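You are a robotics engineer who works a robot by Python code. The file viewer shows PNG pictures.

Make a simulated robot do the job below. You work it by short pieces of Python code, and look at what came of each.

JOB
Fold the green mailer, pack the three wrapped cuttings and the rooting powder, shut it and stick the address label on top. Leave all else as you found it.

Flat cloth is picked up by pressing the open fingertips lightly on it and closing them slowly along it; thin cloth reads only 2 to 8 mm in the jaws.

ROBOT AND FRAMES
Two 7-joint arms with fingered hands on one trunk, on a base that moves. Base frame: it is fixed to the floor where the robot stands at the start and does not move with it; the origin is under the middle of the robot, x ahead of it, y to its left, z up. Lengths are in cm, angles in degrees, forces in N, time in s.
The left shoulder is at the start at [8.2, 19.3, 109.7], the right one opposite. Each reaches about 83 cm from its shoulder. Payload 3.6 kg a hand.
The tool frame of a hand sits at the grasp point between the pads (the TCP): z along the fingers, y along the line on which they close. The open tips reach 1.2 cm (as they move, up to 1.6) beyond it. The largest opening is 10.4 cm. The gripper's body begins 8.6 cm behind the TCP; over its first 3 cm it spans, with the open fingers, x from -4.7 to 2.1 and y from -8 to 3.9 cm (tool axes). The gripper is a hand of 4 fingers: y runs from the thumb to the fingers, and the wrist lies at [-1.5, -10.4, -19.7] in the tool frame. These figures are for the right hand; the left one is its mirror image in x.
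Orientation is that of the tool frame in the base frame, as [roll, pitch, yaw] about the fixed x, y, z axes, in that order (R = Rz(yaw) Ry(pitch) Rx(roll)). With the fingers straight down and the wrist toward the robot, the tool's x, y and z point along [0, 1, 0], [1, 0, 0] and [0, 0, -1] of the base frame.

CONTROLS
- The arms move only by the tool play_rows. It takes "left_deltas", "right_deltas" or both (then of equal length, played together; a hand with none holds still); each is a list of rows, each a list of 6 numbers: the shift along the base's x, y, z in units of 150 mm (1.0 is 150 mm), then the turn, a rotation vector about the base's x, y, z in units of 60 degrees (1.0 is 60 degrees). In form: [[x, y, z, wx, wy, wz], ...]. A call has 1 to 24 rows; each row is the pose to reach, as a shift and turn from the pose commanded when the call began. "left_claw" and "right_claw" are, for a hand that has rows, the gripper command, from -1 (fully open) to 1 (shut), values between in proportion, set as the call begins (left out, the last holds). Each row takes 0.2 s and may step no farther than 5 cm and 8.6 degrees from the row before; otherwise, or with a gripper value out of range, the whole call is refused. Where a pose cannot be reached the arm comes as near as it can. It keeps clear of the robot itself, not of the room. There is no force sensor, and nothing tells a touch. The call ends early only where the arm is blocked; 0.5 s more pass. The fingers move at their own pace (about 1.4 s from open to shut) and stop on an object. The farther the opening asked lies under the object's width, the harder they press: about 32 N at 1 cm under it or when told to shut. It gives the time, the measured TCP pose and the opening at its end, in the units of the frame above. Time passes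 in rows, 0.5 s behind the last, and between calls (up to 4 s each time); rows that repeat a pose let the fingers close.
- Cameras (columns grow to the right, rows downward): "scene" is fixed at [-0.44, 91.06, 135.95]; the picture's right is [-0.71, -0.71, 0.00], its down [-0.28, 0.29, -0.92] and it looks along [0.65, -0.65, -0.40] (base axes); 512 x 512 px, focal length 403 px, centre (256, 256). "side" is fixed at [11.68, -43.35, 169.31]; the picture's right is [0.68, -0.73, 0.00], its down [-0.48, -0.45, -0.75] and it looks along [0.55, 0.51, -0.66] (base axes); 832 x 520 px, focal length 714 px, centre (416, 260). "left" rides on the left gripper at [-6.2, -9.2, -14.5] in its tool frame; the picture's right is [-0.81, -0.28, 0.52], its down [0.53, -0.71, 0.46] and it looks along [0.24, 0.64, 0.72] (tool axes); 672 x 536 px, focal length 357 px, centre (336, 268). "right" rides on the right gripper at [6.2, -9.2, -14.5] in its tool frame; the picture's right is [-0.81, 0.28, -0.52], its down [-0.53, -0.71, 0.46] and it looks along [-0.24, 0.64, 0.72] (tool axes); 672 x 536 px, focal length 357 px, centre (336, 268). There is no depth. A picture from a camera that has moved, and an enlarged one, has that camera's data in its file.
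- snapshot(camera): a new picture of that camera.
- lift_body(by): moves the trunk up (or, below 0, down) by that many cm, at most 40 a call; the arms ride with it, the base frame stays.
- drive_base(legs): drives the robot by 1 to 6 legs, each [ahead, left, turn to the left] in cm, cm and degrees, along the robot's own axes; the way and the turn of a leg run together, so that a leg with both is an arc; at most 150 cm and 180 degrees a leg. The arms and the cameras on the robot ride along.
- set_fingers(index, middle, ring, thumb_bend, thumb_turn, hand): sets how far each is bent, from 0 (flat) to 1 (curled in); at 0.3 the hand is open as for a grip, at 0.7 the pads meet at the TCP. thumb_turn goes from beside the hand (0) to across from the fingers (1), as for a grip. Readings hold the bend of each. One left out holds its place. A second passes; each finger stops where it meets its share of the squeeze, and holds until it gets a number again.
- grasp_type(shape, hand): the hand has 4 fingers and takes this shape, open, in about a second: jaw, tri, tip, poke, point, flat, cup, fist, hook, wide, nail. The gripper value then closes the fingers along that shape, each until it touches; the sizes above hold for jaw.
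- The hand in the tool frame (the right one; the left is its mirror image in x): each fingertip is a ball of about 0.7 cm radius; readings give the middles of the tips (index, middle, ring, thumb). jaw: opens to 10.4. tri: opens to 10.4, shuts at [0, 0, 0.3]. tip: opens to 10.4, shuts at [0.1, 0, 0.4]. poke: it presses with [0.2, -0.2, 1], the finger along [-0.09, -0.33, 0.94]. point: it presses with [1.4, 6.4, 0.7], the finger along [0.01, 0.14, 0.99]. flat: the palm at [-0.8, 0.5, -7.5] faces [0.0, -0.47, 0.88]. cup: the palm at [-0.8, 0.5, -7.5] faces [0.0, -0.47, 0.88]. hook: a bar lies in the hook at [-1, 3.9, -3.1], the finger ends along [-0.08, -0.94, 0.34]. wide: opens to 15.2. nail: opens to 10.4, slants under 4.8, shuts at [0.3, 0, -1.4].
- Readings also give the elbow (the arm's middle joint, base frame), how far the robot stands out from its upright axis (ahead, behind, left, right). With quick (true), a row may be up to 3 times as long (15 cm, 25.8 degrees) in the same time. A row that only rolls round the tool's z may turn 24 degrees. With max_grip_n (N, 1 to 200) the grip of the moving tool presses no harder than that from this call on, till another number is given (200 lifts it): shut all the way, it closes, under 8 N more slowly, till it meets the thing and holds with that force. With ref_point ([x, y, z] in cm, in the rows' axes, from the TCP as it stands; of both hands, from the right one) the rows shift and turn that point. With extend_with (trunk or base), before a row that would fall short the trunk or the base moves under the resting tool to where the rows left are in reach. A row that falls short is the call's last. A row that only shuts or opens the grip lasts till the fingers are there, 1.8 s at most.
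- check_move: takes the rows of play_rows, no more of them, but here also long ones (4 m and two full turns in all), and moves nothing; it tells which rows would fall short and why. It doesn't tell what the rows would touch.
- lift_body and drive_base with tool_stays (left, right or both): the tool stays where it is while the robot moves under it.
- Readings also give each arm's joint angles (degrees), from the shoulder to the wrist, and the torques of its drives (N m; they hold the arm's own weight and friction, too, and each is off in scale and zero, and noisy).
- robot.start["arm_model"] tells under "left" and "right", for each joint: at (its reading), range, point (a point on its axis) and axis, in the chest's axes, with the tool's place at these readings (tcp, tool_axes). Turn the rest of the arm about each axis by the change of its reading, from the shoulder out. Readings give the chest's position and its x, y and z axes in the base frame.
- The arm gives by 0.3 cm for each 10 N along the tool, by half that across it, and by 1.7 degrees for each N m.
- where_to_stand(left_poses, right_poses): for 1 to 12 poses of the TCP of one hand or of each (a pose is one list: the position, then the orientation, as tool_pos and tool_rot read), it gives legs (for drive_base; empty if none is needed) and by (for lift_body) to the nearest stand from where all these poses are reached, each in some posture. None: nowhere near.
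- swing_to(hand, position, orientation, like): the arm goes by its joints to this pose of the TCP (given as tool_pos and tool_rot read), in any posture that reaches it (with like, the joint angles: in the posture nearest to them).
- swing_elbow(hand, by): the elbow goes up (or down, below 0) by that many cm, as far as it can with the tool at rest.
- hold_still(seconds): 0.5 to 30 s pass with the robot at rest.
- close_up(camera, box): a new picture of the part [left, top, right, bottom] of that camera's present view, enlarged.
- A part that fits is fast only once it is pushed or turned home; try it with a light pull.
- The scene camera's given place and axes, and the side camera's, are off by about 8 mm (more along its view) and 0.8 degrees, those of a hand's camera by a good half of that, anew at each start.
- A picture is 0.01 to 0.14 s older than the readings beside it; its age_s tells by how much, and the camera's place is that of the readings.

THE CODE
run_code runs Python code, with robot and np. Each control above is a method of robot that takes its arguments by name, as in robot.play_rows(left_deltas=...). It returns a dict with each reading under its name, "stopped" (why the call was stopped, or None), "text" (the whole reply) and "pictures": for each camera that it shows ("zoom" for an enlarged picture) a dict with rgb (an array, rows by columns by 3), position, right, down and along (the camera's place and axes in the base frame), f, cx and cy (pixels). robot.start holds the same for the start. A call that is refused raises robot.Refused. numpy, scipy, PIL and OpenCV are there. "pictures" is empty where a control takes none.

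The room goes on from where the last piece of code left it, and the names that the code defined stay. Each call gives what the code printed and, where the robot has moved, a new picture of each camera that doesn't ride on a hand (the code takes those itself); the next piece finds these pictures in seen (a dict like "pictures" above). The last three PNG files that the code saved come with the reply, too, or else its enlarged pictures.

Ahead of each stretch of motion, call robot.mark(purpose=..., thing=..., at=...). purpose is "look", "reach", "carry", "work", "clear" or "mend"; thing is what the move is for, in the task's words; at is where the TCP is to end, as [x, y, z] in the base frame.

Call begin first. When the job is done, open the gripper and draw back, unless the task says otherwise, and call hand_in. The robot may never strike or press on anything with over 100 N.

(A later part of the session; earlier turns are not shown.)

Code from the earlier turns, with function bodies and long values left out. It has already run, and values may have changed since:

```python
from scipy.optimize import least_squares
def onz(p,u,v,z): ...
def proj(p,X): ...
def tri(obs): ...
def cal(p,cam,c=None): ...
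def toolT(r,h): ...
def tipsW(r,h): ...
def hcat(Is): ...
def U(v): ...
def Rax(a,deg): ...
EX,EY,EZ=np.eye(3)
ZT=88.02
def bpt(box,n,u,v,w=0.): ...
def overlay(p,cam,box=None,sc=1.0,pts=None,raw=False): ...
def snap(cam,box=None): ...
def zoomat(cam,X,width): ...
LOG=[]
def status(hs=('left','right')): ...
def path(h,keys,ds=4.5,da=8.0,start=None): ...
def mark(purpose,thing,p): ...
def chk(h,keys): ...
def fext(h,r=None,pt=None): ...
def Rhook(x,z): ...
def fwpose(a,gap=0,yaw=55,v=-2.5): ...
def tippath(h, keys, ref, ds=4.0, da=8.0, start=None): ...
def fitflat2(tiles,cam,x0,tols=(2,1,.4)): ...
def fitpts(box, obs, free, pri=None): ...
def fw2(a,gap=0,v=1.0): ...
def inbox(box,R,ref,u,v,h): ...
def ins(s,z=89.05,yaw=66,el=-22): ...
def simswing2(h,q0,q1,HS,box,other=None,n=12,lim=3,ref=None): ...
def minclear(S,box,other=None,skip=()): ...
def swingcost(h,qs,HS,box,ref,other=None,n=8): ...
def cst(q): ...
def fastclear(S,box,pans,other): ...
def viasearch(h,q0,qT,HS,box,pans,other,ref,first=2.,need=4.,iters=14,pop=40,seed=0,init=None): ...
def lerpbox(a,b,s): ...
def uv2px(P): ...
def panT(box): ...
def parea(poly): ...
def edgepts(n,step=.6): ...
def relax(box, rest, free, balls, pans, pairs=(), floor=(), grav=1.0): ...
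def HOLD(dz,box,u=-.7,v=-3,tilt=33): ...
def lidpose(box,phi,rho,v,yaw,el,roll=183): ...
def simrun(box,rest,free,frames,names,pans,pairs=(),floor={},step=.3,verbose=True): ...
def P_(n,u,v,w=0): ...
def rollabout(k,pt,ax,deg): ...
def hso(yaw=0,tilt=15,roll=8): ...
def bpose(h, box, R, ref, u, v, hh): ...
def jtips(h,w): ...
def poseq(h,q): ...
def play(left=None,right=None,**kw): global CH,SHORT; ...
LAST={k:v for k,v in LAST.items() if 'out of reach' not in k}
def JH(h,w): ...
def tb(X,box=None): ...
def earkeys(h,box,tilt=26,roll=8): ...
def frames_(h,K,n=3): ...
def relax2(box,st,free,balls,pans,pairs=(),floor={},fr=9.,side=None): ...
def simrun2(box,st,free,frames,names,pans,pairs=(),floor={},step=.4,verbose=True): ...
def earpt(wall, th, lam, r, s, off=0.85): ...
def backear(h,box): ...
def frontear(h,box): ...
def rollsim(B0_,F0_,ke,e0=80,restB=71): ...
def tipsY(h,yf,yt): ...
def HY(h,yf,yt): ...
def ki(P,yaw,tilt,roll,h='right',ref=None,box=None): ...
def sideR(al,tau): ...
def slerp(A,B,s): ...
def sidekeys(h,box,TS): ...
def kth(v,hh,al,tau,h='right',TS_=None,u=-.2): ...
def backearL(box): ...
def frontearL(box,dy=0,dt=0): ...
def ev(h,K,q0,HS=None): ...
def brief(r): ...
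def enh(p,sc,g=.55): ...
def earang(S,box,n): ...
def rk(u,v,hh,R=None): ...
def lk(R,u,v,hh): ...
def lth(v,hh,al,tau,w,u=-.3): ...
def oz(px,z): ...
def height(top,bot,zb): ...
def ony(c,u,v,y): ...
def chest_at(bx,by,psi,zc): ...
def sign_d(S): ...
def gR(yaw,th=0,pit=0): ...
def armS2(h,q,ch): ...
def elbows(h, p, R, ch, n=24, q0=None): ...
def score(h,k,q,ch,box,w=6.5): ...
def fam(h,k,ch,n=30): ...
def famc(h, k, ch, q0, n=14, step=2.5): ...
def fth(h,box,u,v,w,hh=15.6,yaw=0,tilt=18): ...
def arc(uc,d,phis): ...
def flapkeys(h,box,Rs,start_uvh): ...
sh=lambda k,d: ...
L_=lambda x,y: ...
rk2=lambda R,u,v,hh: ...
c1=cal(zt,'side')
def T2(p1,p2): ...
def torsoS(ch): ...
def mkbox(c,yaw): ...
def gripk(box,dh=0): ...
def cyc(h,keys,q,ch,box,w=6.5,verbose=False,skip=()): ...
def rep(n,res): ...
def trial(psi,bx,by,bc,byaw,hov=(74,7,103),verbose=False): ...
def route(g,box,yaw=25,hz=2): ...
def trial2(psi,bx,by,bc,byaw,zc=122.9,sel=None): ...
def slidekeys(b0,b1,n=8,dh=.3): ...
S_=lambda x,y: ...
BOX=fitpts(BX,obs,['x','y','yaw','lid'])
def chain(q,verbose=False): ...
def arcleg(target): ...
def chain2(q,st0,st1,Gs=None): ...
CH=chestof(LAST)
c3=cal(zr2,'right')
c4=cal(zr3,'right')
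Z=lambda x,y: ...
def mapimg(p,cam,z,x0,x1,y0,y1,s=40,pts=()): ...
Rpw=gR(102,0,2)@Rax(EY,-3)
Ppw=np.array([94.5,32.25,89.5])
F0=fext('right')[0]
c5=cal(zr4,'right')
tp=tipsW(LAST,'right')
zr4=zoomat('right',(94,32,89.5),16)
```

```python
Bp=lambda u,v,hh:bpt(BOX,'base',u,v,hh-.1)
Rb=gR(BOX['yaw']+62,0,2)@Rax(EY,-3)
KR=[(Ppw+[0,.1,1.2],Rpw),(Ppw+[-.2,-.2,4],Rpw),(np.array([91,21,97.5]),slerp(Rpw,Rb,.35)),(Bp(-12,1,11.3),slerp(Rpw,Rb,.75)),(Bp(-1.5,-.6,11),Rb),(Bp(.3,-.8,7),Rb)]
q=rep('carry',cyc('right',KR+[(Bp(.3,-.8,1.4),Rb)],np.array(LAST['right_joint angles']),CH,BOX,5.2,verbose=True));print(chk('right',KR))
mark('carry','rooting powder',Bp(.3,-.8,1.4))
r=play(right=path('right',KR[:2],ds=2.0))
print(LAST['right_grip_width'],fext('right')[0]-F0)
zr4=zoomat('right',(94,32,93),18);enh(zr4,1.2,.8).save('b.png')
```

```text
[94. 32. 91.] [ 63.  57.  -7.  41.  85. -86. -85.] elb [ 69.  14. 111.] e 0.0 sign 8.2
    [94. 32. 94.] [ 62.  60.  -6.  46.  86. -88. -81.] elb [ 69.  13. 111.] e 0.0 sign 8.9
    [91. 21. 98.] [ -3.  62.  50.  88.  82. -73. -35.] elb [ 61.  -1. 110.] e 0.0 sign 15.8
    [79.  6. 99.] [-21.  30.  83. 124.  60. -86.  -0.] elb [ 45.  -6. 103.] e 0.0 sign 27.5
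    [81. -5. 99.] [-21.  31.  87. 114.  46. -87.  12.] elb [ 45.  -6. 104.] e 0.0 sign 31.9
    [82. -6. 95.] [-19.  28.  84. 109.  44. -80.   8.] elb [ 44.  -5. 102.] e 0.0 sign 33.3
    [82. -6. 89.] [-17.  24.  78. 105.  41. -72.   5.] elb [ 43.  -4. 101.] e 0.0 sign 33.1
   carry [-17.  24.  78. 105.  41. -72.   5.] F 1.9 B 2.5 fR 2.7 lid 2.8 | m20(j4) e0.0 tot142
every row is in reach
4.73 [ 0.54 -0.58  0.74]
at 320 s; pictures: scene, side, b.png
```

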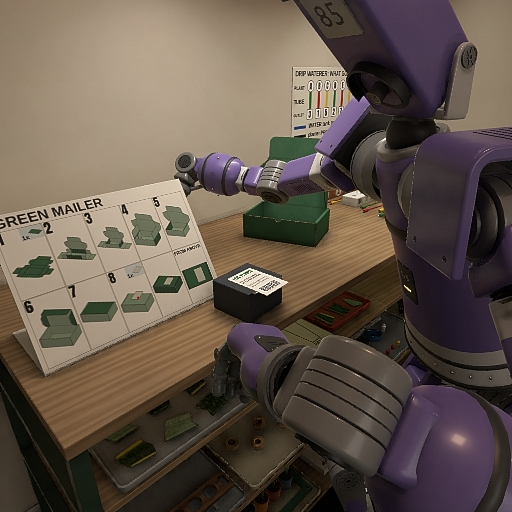

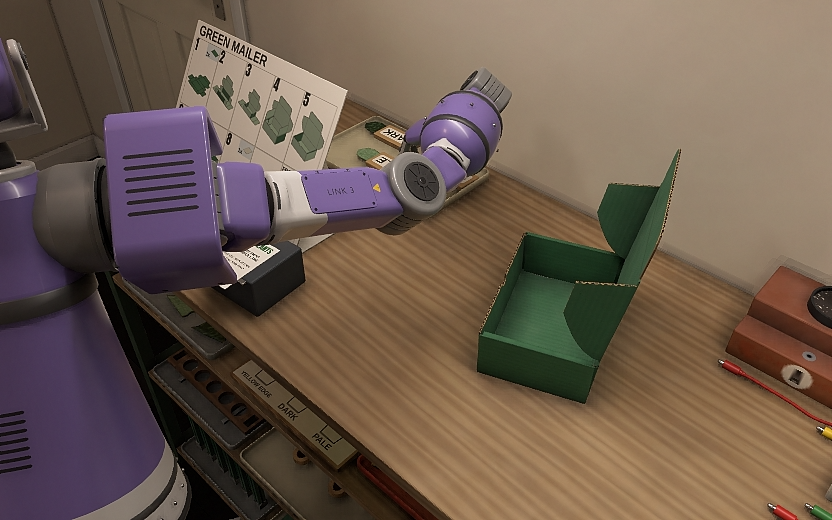

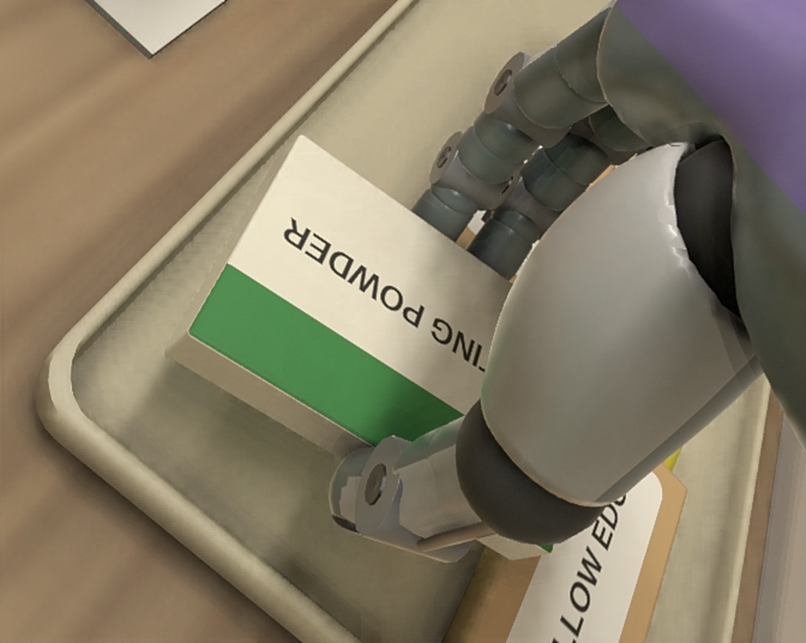

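```python
kp=(Bp(.3,-.8,1.4),Rb)
r=play(right=path('right',KR[2:]+[(Bp(.3,-.8,3),Rb)],ds=4.2)+[(Bp(.3,-.8,1.9),Rb),kp])
print(LAST['right_grip_width'],fext('right')[0],tb(tipsW(LAST,'right')).round(2).tolist(),LAST['right_joint angles'],LAST['right_elbow'])
hcat([overlay(snap('right'),'right',BOX,1.2),overlay(zoomat('side',Bp(0,0,4),34),'side',BOX,1.2)]).save('b.png')
```

```text
4.76 [-3.07  1.29  8.7 ] [[1.12, 1.86, 1.18], [2.68, 1.07, 1.44], [4.11, 0.23, 1.85], [-1.32, -4.07, 1.12]] [-15.1, 23.6, 78.6, 105.3, 39.6, -73.0, 4.3] [43.29, -3.61, 100.27]
at 324 s; pictures: scene, side, b.png
```

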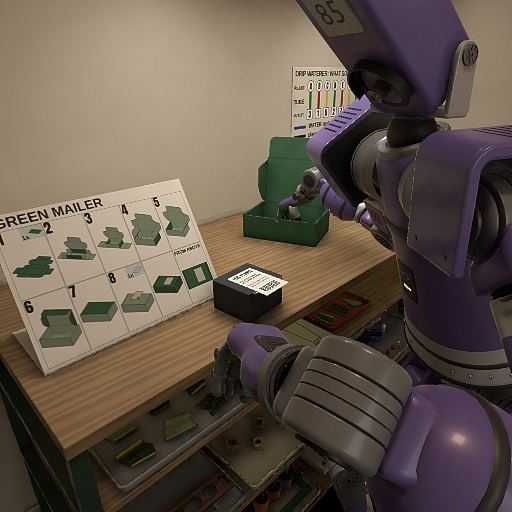

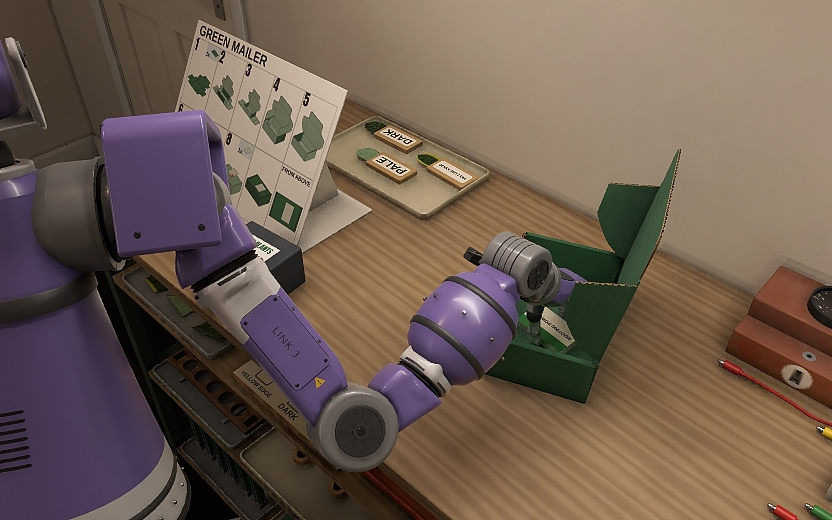

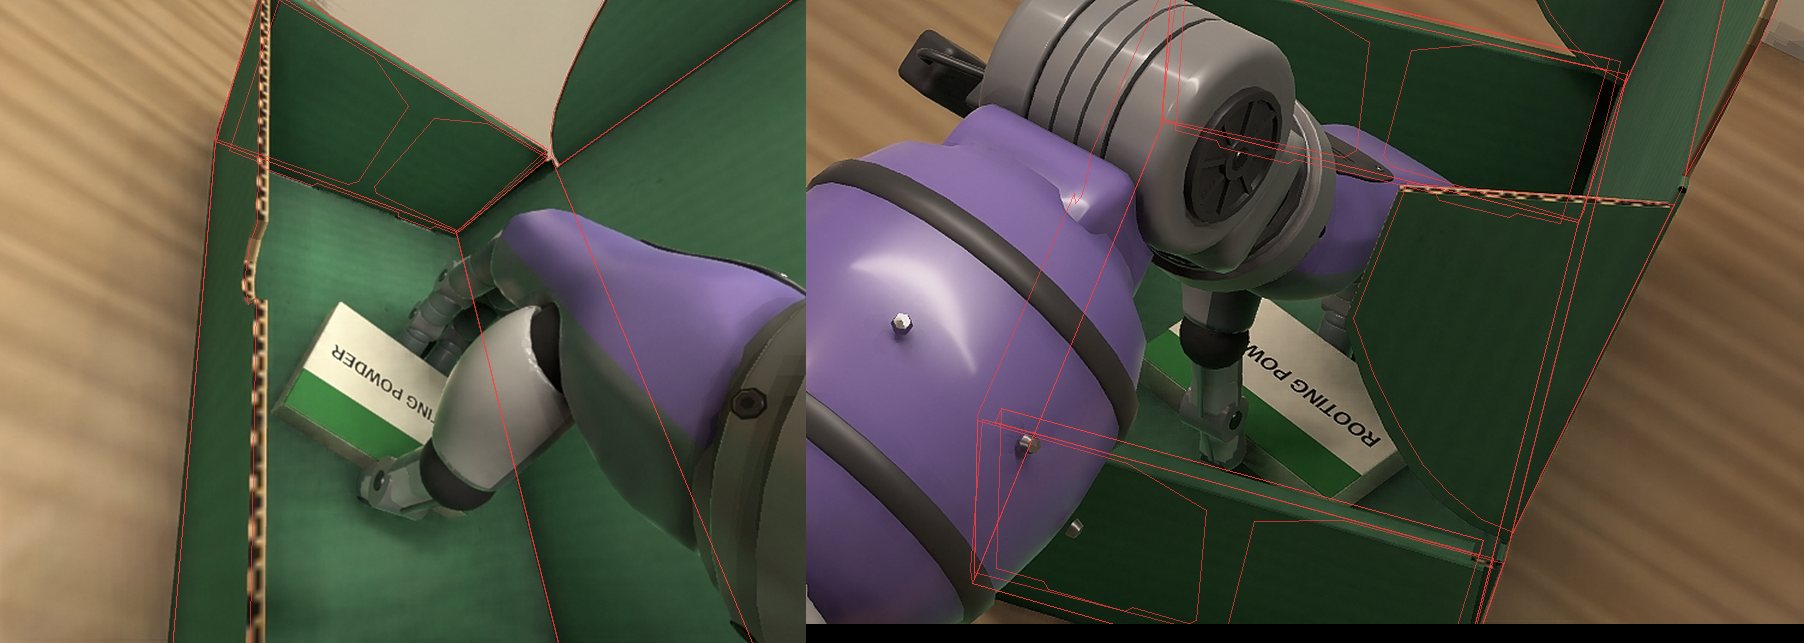

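```python
for a in[(18,12,2),(18,14,3),(18,14,4)]:
    R=gR(*a);print(a,(jtips('right',5.0)@R.T).round(2).tolist())
Rpa=gR(18,14,3.5);Ppa=np.array([96.05,41.7,90.0])
KR=[(Bp(.3,-.8,1.8),Rb),(Bp(.2,-.8,6),Rb),(Bp(-1.8,-.3,10.8),Rb),(Bp(-12,5,11.3),slerp(Rb,Rpa,.3)),(np.array([92,24,97]),slerp(Rb,Rpa,.8)),(np.array([96,35,94.3]),Rpa),(Ppa+[0,0,3.2],Rpa)]
q=rep('to PALE',cyc('right',KR+[(Ppa,Rpa)],np.array(LAST['right_joint angles']),CH,BOX,7,verbose=True));print(chk('right',KR+[(Ppa,Rpa)]))
```

```text
(18, 12, 2) [[2.84, 1.7, -0.6], [3.35, 0.15, -0.99], [3.91, -1.42, -0.94], [-3.11, -0.86, -0.79]]
(18, 14, 3) [[2.84, 1.73, -0.52], [3.36, 0.2, -0.97], [3.92, -1.38, -0.97], [-3.1, -0.83, -0.85]]
(18, 14, 4) [[2.84, 1.73, -0.46], [3.37, 0.2, -0.91], [3.94, -1.38, -0.91], [-3.09, -0.83, -0.9]]
    [82. -6. 90.] [-15.  24.  79. 105.  40. -73.   4.] elb [ 43.  -3. 100.] e 0.0 sign 33.1
    [82. -6. 94.] [-17.  27.  83. 108.  43. -79.   6.] elb [ 44.  -5. 102.] e 0.0 sign 33.2
    [81. -4. 99.] [-18.  31.  86. 114.  44. -87.  11.] elb [ 46.  -5. 103.] e 0.0 sign 31.5
    [82.  7. 99.] [-13.  35.  75. 122.  45. -91.  21.] elb [ 49.  -4. 102.] e 0.0 sign 22.8
    [92 24 97] [  7.  52.  43. 102.  47. -75.  28.] elb [ 60.   2. 105.] e 0.0 sign 9.6
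    [96. 35. 94.] [ 32.  57.  12.  85.  47. -64.  31.] elb [ 65.   8. 106.] e 0.0 sign 5.1
    [96. 42. 93.] [ 46.  51.  -1.  80.  40. -64.  34.] elb [ 66.  13. 105.] e 0.0 sign 3.6
    [96. 42. 90.] [ 44.  49.  -1.  77.  38. -60.  33.] elb [ 65.  13. 104.] e 0.0 sign 4.6
   to PALE [ 44.  49.  -1.  77.  38. -60.  33.] F 1.9 B 2.2 lid 2.6 fR 2.7 sL 3.0 | m22(j4) e0.0 tot108
every row is in reach
at 324 s; pictures: scene, side
```

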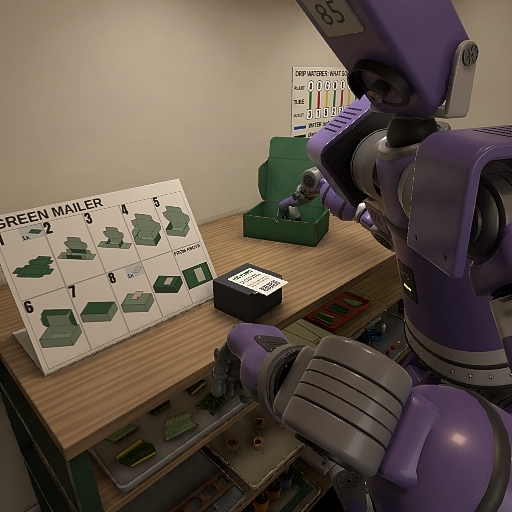

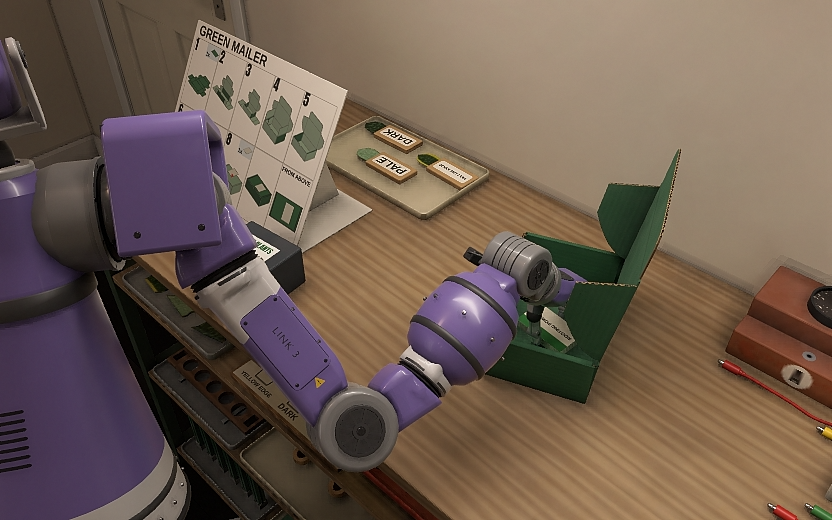

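```python
Ppa=np.array([95.95,41.6,90.3]);KR[-1]=(Ppa+[0,0,2.8],Rpa)
mark('clear','rooting powder',KR[2][0])
r=play(right=[KR[0],KR[0]]+path('right',KR[1:3],ds=4.2,start=KR[0]),right_claw=1-2*6.8/15.2)
mark('reach','wrapped cutting PALE',Ppa)
r=play(right=path('right',KR[3:],ds=4.2));status(('right',));F0=fext('right')[0]
pr=snap('right');zr5=zoomat('right',(98,44,89.5),24);hcat([enh(pr,1.2,.8),enh(zr5,1.2,.8)]).save('b.png')
tp=tipsW(LAST,'right');mapimg(zr5,'right',89.55,88,110,33,60,32,pts=tp).save('a.png')
enh(zoomat('side',Bp(0,0,2),30),1.2,.7).save('c.png')
```

```text
right pos [95.82 41.64 93.17] dev [-0.13  0.04  0.07] rot dev [-0.2   0.04 -0.05] w 6.73 
   q [ 45.4  49.6   1.4  80.7  37.9 -65.6  33.1] tau [ 9.38 12.07  7.77  4.13  0.02  0.65 -0.11] elb [65.89, 13.3, 104.54] 
   tips [[99.53, 43.53, 93.14], [99.96, 41.97, 92.76], [100.68, 40.37, 92.78], [91.81, 40.46, 92.64]]
t 328.7 chest [23.54, 28.42, 123.0]
at 329 s; pictures: scene, side, b.png, a.png, c.png
```

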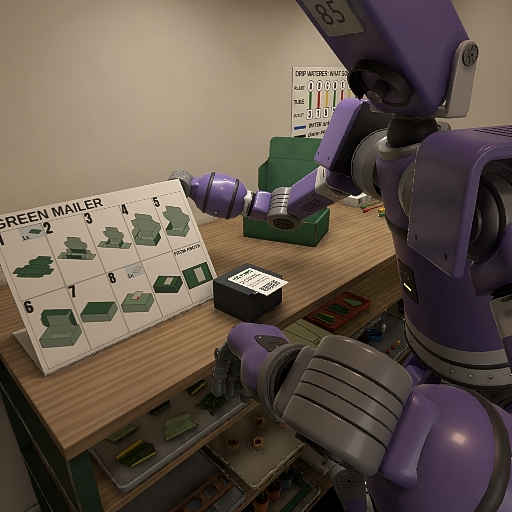

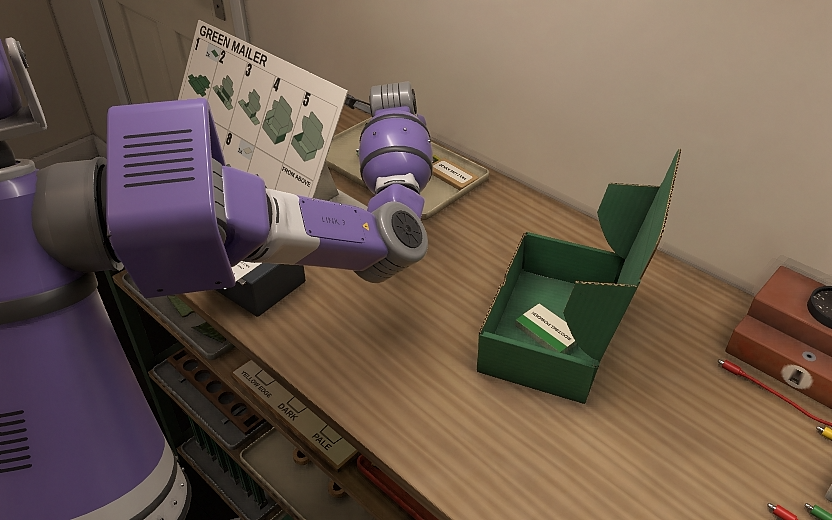

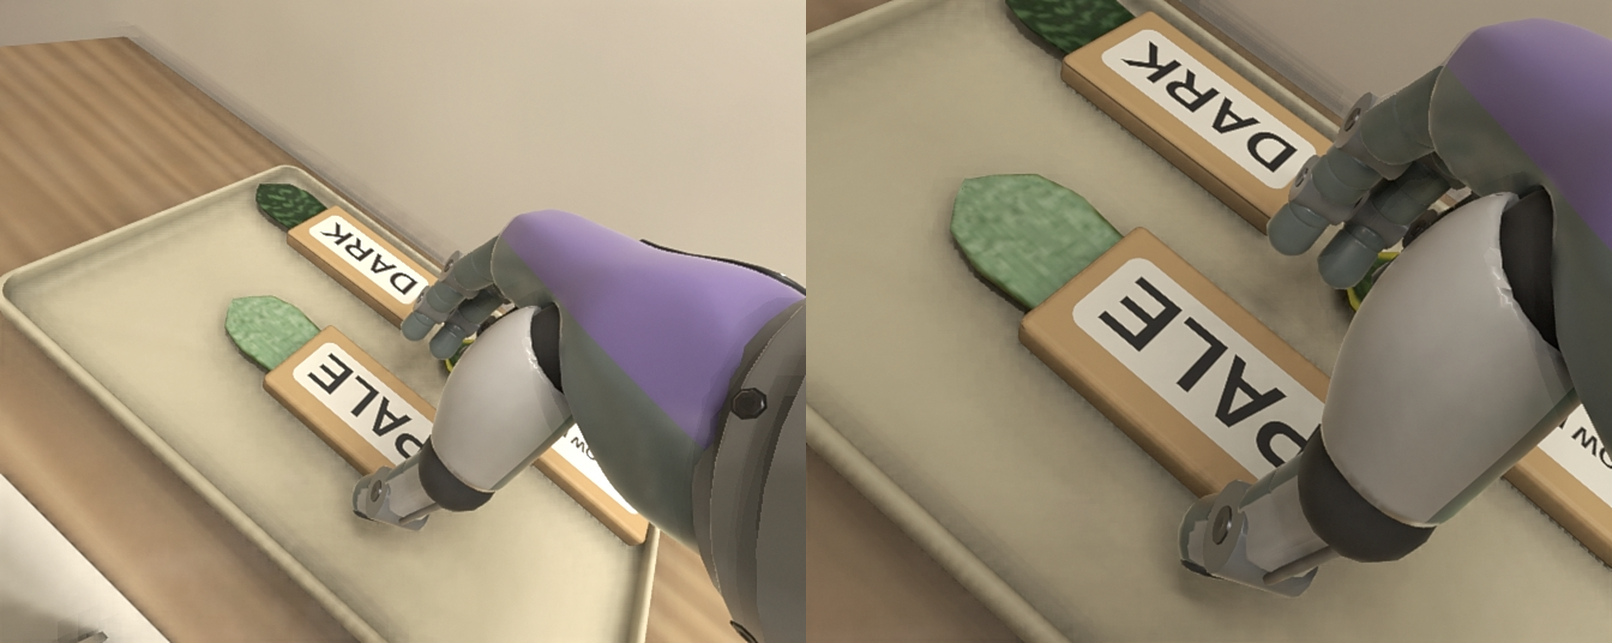

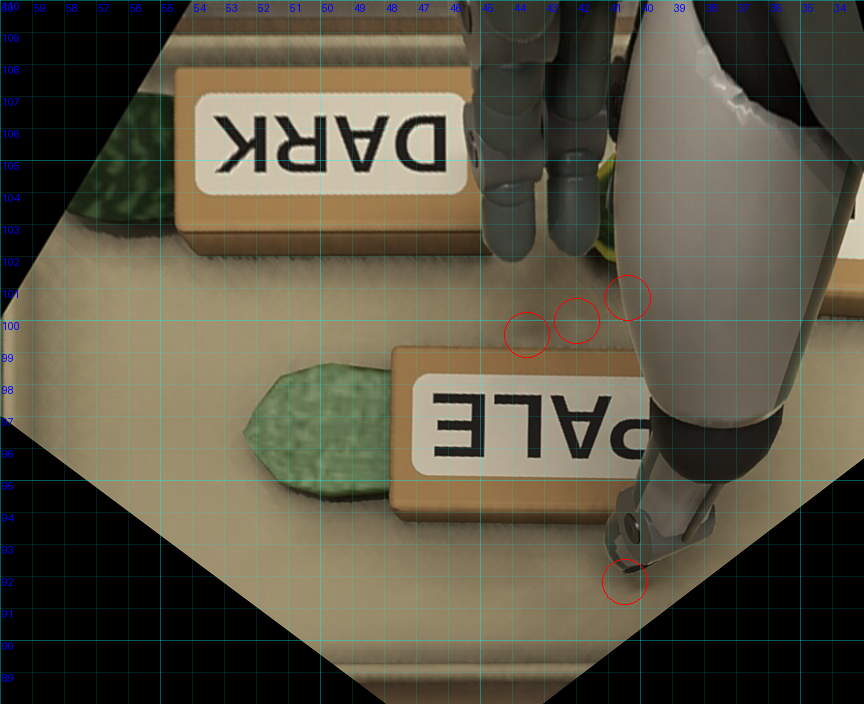

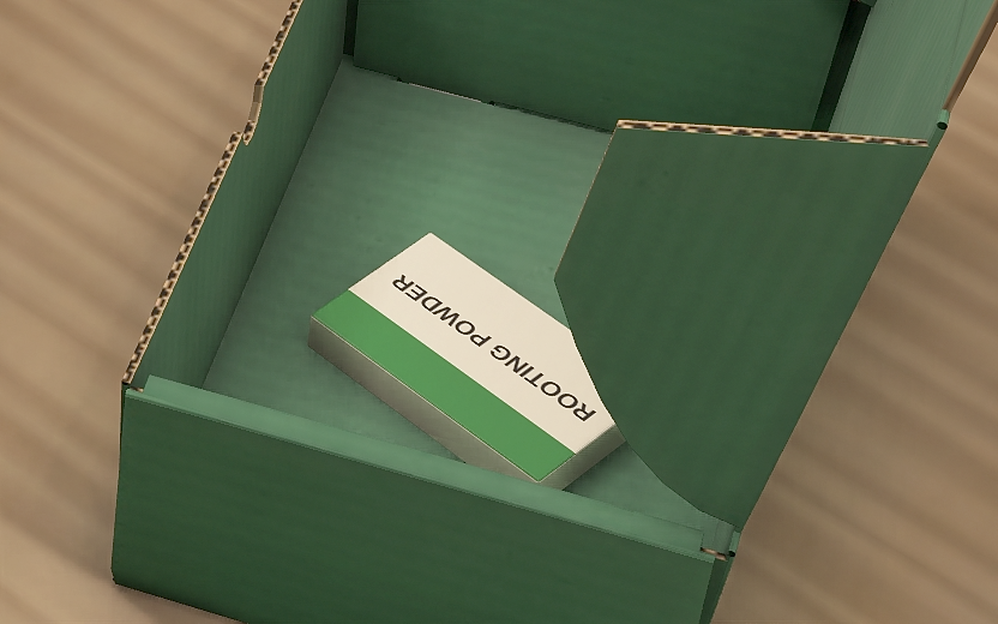

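```python
Ppa=np.array([96.6,42.6,90.0]);print((Ppa+jtips('right',6.4)@Rpa.T).round(2))
r=play(right=path('right',[(Ppa+[0,0,1.7],Rpa),(Ppa,Rpa,2)]),right_claw=1-2*6.4/15.2)
print(fext('right')[0]-F0,tipsW(LAST,'right').round(2),LAST['right_tool_pos'])
zr4=zoomat('right',(96.5,43,89.5),16);enh(zr4,1.3,.8).save('b.png')
```

```text
[[100.1   44.54  89.59]
 [100.63  43.01  89.12]
 [101.21  41.42  89.1 ]
 [ 92.83  41.55  89.1 ]]
[-2.07 -1.74  4.  ] [[ 99.98  44.42  90.15]
 [100.56  42.94  89.79]
 [101.05  41.22  89.71]
 [ 92.67  41.46  89.6 ]] [96.48, 42.62, 90.14]
at 330 s; pictures: scene, side, b.png
```

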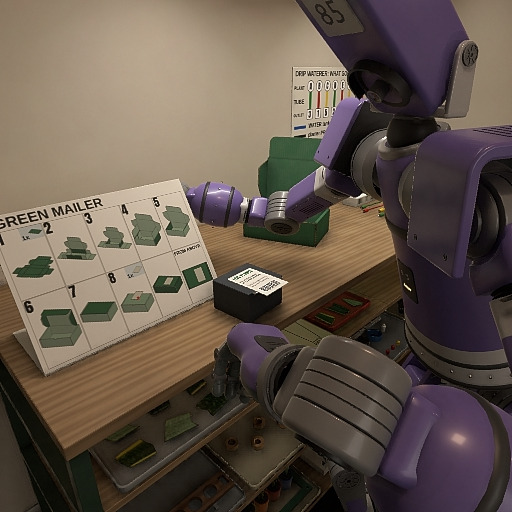

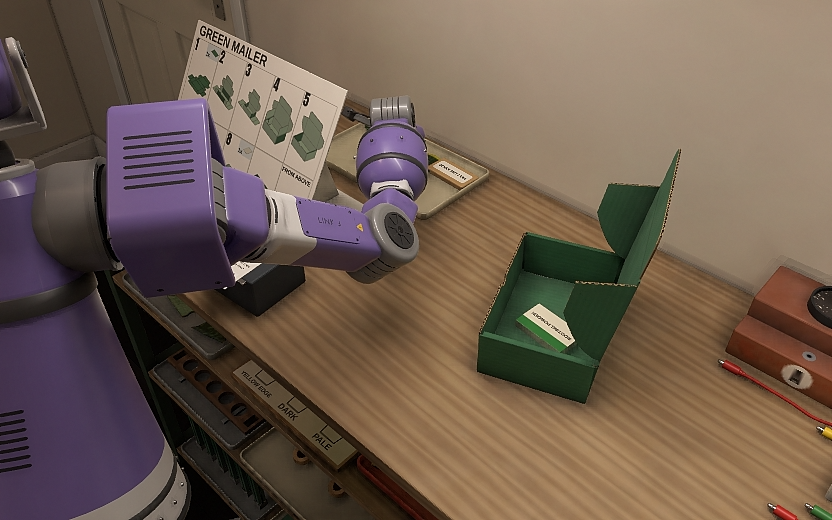

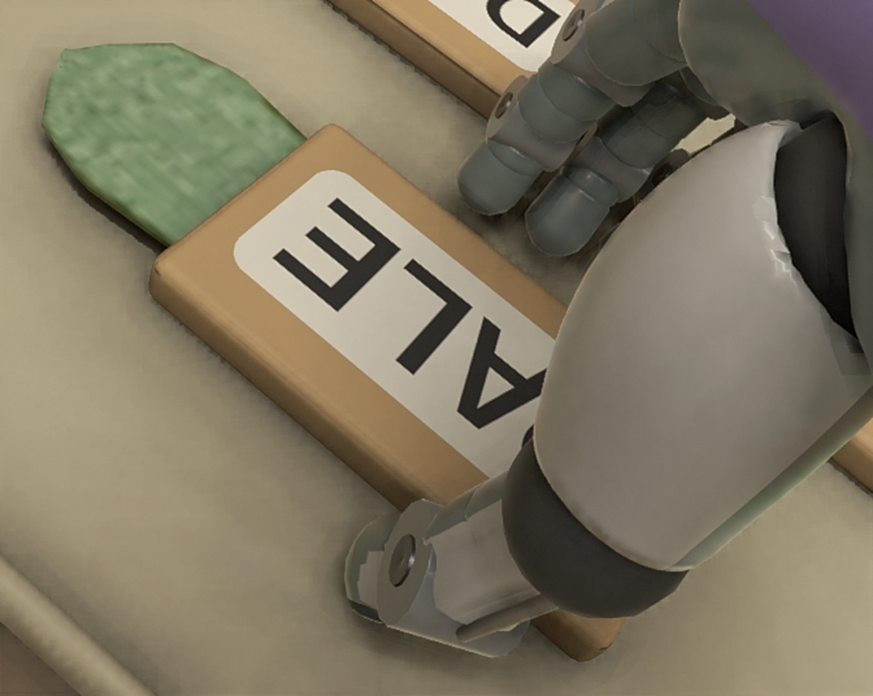

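```python
Rpa=gR(18,13,2.3);Ppa=np.array([96.45,42.6,89.78])
r=play(right=[(Ppa,Rpa)])
print(fext('right')[0]-F0,tipsW(LAST,'right').round(2))
r=play(right=[(Ppa+[0,0,.06],Rpa)]*3,right_claw=1.0,max_grip_n=9)
print(LAST['right_grip_width'],fext('right')[0]-F0,tipsW(LAST,'right').round(2),LAST['right_tool_pos'])
zr4=zoomat('right',(96.5,43,89.5),16);enh(zr4,1.3,.8).save('b.png')
```

```text
[-0.08 -2.03  5.72] [[ 99.99  44.31  89.9 ]
 [100.56  42.83  89.55]
 [101.05  41.1   89.49]
 [ 92.83  41.38  89.5 ]]
5.31 [ 0.64 -1.25  5.61] [[ 99.56  44.27  89.93]
 [ 99.57  42.58  89.43]
 [100.35  40.87  89.48]
 [ 93.06  41.46  89.57]] [96.52, 42.56, 90.01]
at 331 s; pictures: scene, side, b.png
```

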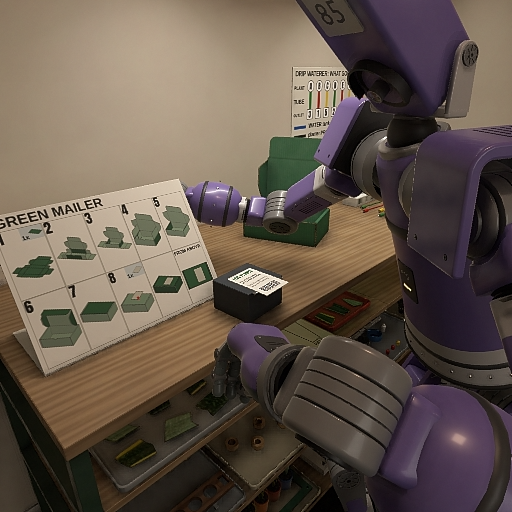

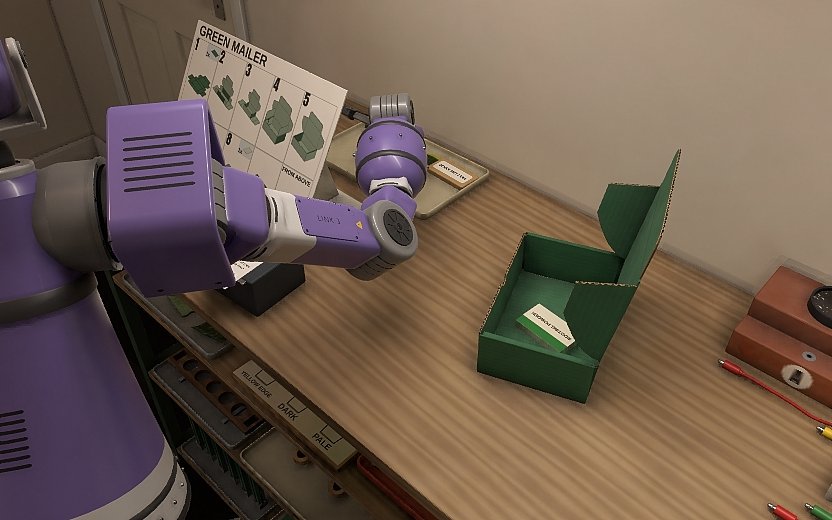

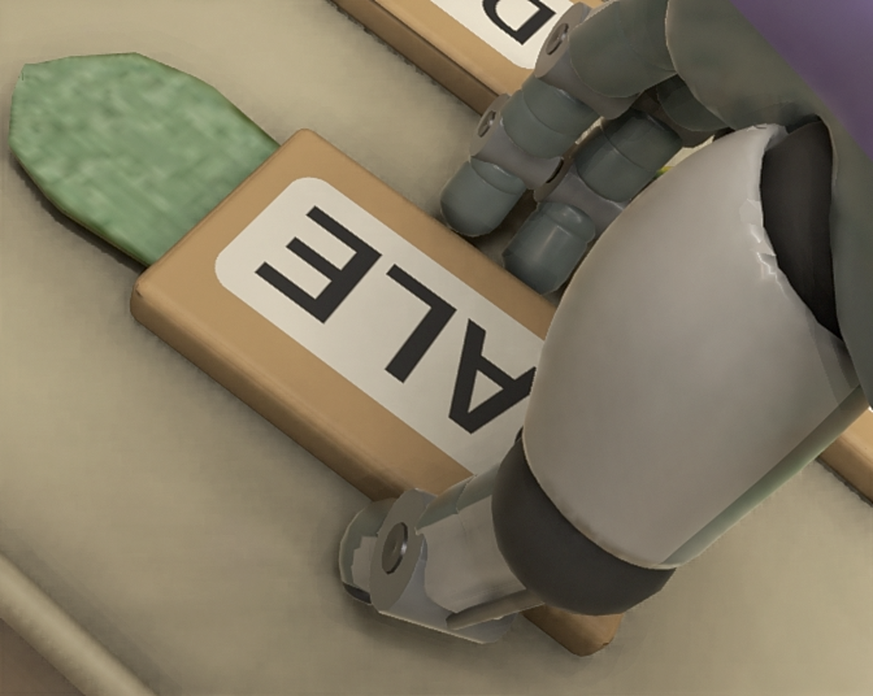

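```python
zr4=zoomat('right',(96.5,43,89.5),16);enh(zr4,1.3,.8).save('b.png')
```

```text
at 331 s; pictures: b.png
```

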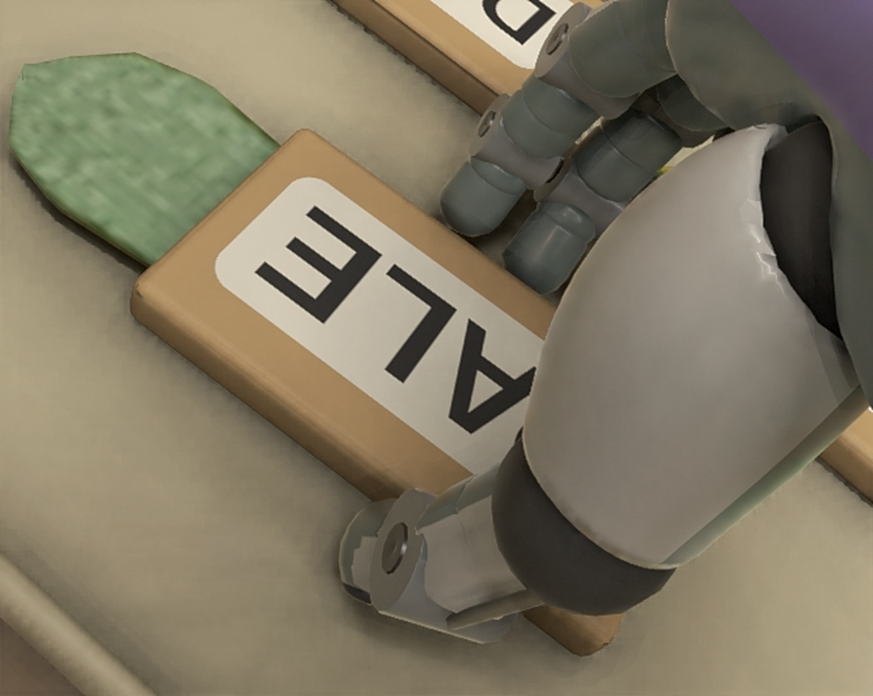

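```python
c6=cal(zr4,'right');tp=tipsW(LAST,'right');print(c6['position'])
overlay(zr4,'right',None,1.3,tp).save('b.png')
for zt_ in(89.5,89.7,89.9):
    far=[onz(c6,x/1.3,y/1.3,zt_)[:2].round(2) for x,y in[(312,131),(556,303)]];near=[onz(c6,x/1.3,y/1.3,zt_)[:2].round(2) for x,y in[(136,283),(400,478)]]
    print(zt_,far,near)
for n,a,b_ in[('A',(302,128),Z(1143,227)),('D',(134,284),Z(1021,318)),('tip',(24,64),Z(964,179)),('label1',(216,270),Z(1072,312))]:
    print(n,tri([(c6,a[0]/1.3,a[1]/1.3),(cal(zr5,'right'),*b_)]))
print(tri([(c6,302/1.3,128/1.3),(c3,477/1.8,298/1.8)]),tri([(c6,134/1.3,284/1.3),(c3,312/1.8,272/1.8)]),tri([(c6,302/1.3,128/1.3),(c1,567/1.7,364/1.7)]))
```

```text
[ 86.05  42.2  105.6 ]
89.5 [array([98.67, 47.78]), array([99.1 , 41.78])] [array([93.69, 47.68]), array([94.08, 42.1 ])]
89.7 [array([98.51, 47.71]), array([98.93, 41.79])] [array([93.6 , 47.61]), array([93.98, 42.1 ])]
89.9 [array([98.36, 47.65]), array([98.77, 41.79])] [array([93.5 , 47.54]), array([93.88, 42.11])]
A (array([109.79,  52.95,  75.06]), [0.19, 0.19])
D (array([91.19, 45.72, 95.35]), [0.27, 0.27])
tip (array([93.23, 49.52, 94.27]), [0.39, 0.39])
label1 (array([97.19, 48.16, 85.66]), [0.22, 0.22])
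(array([98.43, 47.87, 89.76]), [0.06, 0.06]) (array([93.46, 47.58, 89.86]), [0.02, 0.02]) (array([98.94, 48.08, 89.15]), [0.08, 0.08])
at 331 s; pictures: b.png
```

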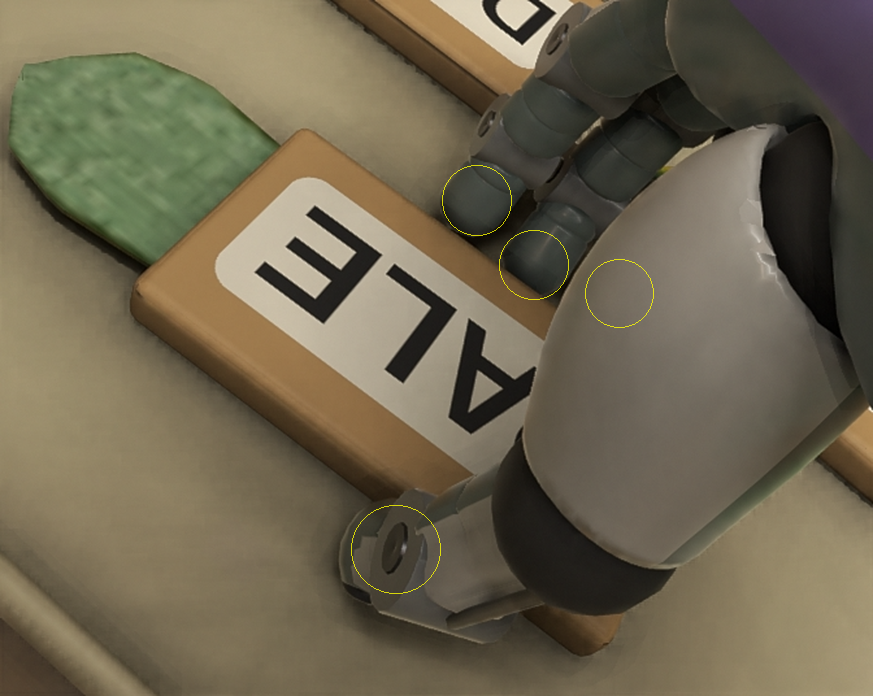

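```python
mark('carry','wrapped cutting PALE',Bp(0,-2,2.5))
r=play(right=[(Ppa+[0,0,.3],Rpa),(Ppa+[0,0,.35],Rpa),(Ppa+[0,-.1,1.2],Rpa),(Ppa+[0,-.8,2.8],Rpa)])
print(LAST['right_grip_width'],fext('right')[0]-F0,tipsW(LAST,'right').round(2),LAST['right_tool_pos'])
zr4=zoomat('right',(96.5,43,92),18);overlay(zr4,'right',None,1.3,tipsW(LAST,'right')).save('b.png')
```

```text
4.35 [-0.46 -0.23  0.71] [[98.68 43.05 92.36]
 [99.33 41.54 91.9 ]
 [99.47 39.88 91.95]
 [93.11 40.83 92.15]] [96.36, 41.72, 92.51]
at 333 s; pictures: scene, side, b.png
```

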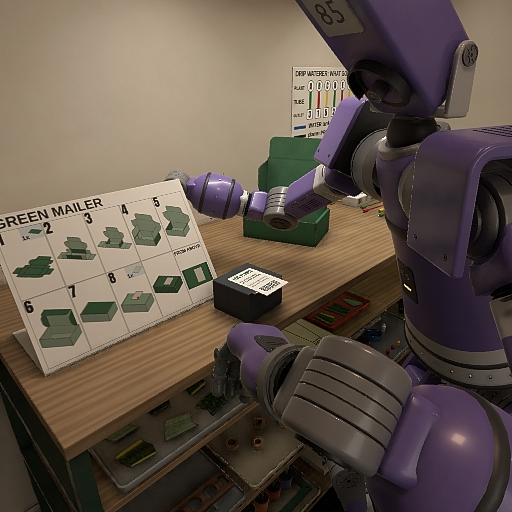

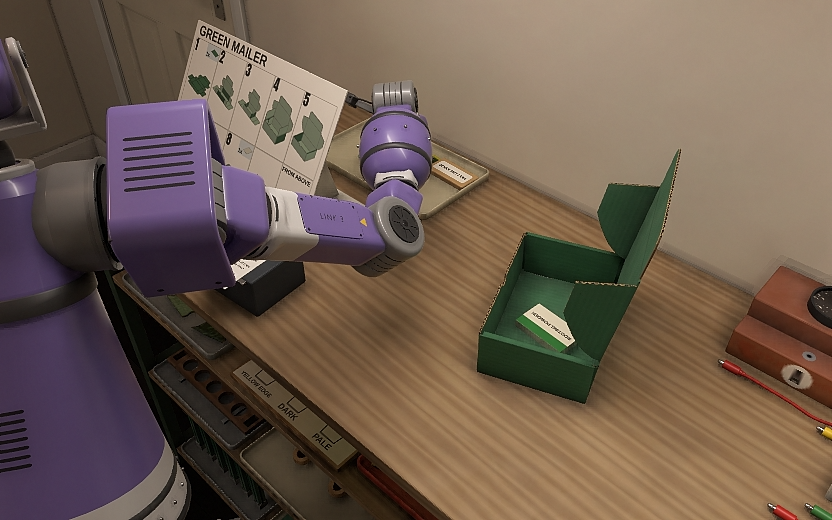

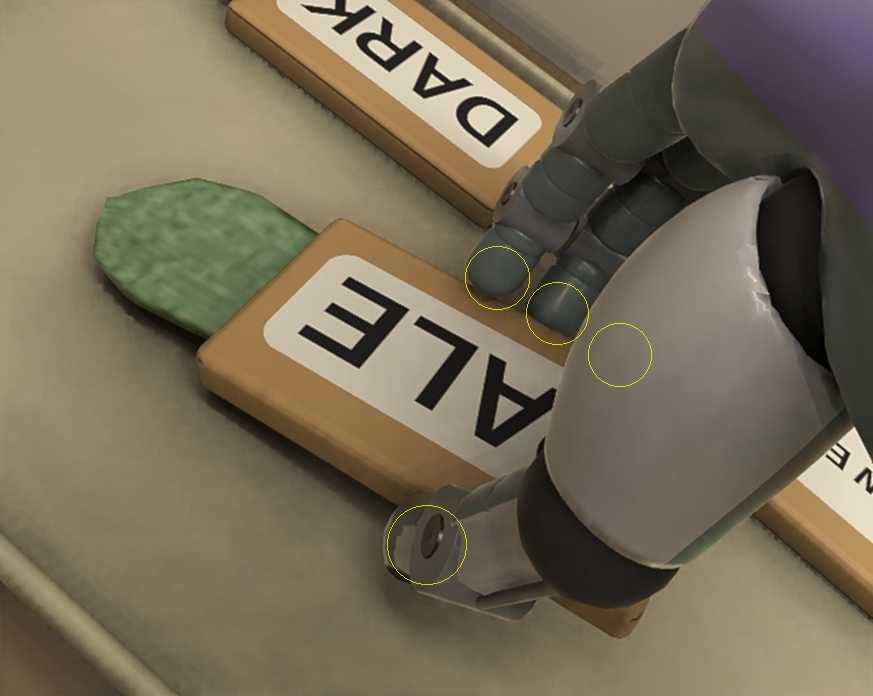

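```python
MOD={'A':(2.42,4.9,0),'D':(-2.42,4.9,0),'C':(-2.42,-4.9,0),'B':(2.42,-4.9,0),'tip':(0,9.4,-.35),'Db':(-2.45,4.93,-.85),'Cb':(-2.45,-4.93,-.85)}
def fititem(pic,pts,sc,c0,yaw0,wz=.3):
    c=cal(pic,'right')
    def pose(x): return np.array(x[:3]),Rax(EZ,x[3])@Rax(EX,x[4])@Rax(EY,x[5])
    def f(x):
        t,R=pose(x);o=[]
        for n,px in pts.items():
            X=t+R@MOD[n];o.append((proj(c,X)-np.array(px)/sc)*np.dot(X-c['position'],c['along'])/c['f'])
        return np.r_[np.concatenate(o),(x[2]-c0[2])*wz,x[4]*.01,x[5]*.01]
    s=least_squares(f,[*c0,yaw0,0,0]);print(s.x.round(2),s.fun.round(2));return pose(s.x)
tI,RI=fititem(zr4,{'A':(341,219),'D':(200,354),'C':(638,614),'tip':(106,199),'Db':(200,384),'Cb':(625,638)},1.3,[96,42.3,92.3],8)
pT,RT=toolT(LAST,'right');INH=(RT.T@(tI-pT),RT.T@RI)
cz=cal(zoomat('side',Bp(0,0,2),30),'side');Xp=np.array([onz(cz,x/1.2,y/1.2,ZT+1.35) for x,y in[(431,233),(312,317),(540,482)]]);print(tb(Xp).round(2),'centre',tb((Xp[0]+Xp[2])/2).round(2))
```

```text
[96.44 42.04 91.65  5.36 -9.95  1.77] [-0.15 -0.06 -0.03  0.03  0.07  0.08  0.11  0.01 -0.05 -0.09  0.07  0.   -0.2  -0.1   0.02]
[[-2.95  3.34  1.35]
 [-5.45 -1.5   1.35]
 [ 2.46 -5.59  1.35]] centre [[-0.25 -1.13  1.35]]
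at 333 s; pictures: 821_zoom.png
```

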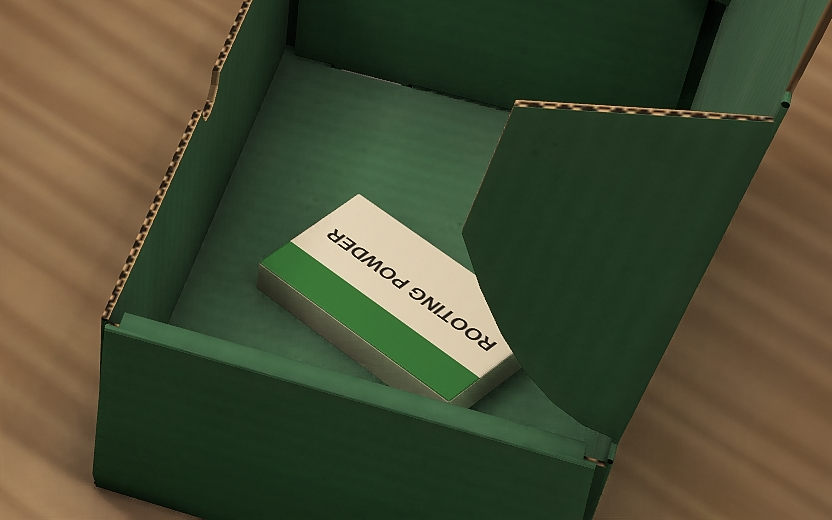

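```python
r=play(right=path('right',[(Ppa+[0,-3.5,4.6],Rpa),(np.array([94.5,31,97.0]),Rpa)],ds=3))
print(LAST['right_grip_width'],LAST['right_fingertips'],LOG[-2]['right_fingertips'])
pT,RT=toolT(LAST,'right');tI,RI=pT+RT@INH[0],RT@INH[1]
zr4=zoomat('right',tI,18);overlay(zr4,'right',None,1.3,[[*(tI+RI@v),.12] for v in MOD.values()]).save('b.png')
enh(zoomat('scene',tI,30),1.4,.7).save('a.png')
```

```text
3.86 [[0.45, 2.26, 0.33], [-1.14, 2.64, 0.58], [-2.81, 2.25, 0.01], [0.12, -3.23, 0.33]] [[0.48, 2.61, 0.37], [-1.22, 2.74, 0.45], [-2.78, 2.37, 0.02], [0.09, -3.38, 0.26]]
at 334 s; pictures: scene, side, b.png, a.png
```

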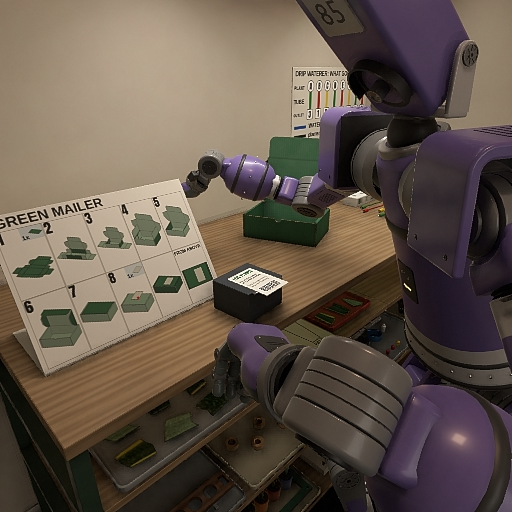

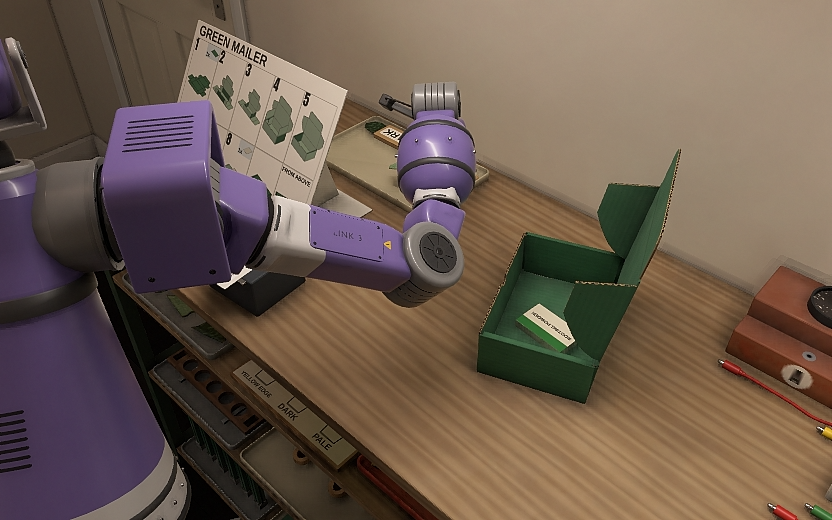

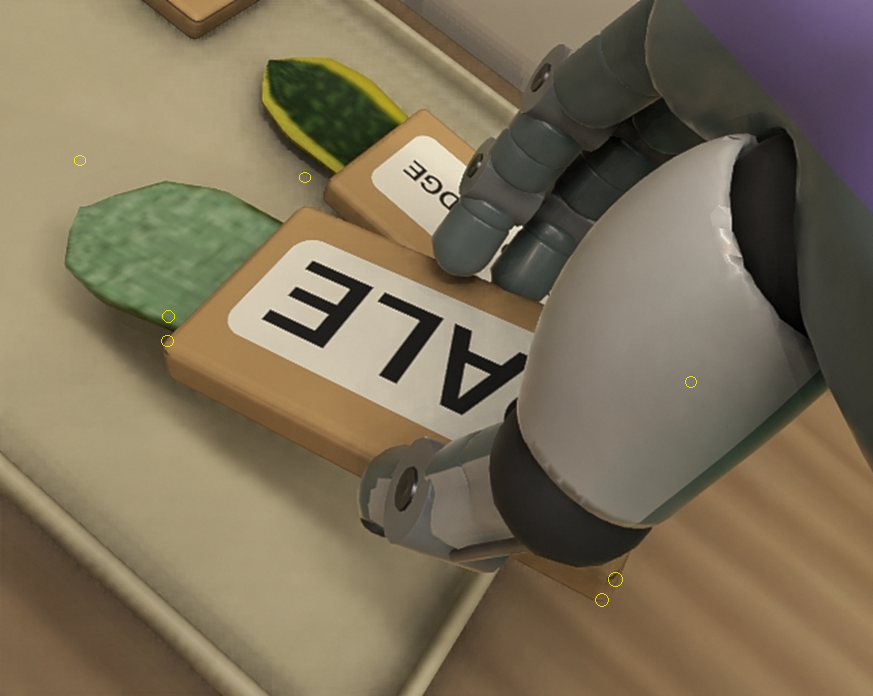

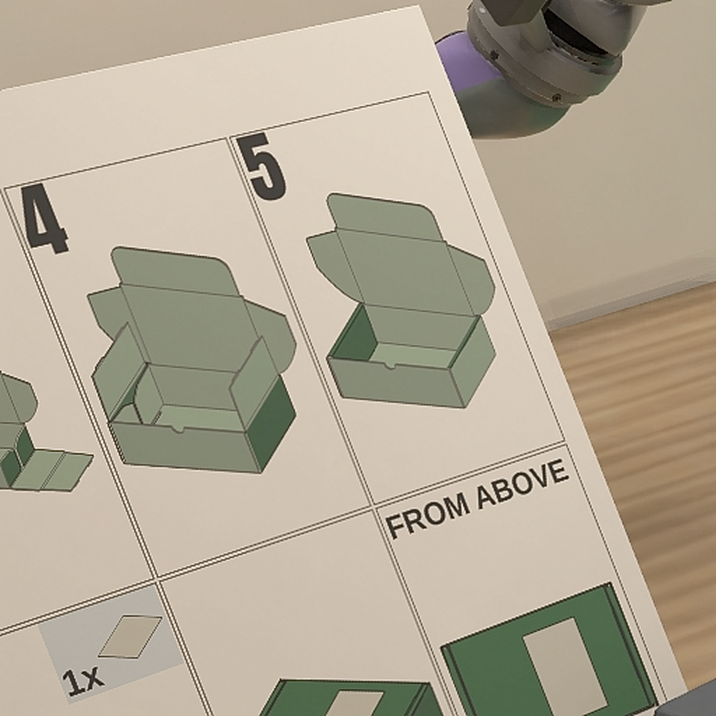

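```python
zr4=zoomat('right',tI,18);overlay(zr4,'right',None,1.3,[[*(tI+RI@v),.12] for v in MOD.values()]).save('b.png')
t2,R2=fititem(zr4,{'A':(303,207),'D':(166,351),'C':(616,578),'tip':(80,207),'Db':(170,374),'Cb':(605,600)},1.3,[*tI[:2],tI[2]],10)
```

```text
[ 94.52  31.28  95.74   6.16 -16.29   1.35] [-0.11 -0.03  0.01 -0.04  0.01  0.02  0.05  0.01 -0.02 -0.01  0.06  0.03 -0.1  -0.16  0.01]
at 334 s; pictures: b.png
```

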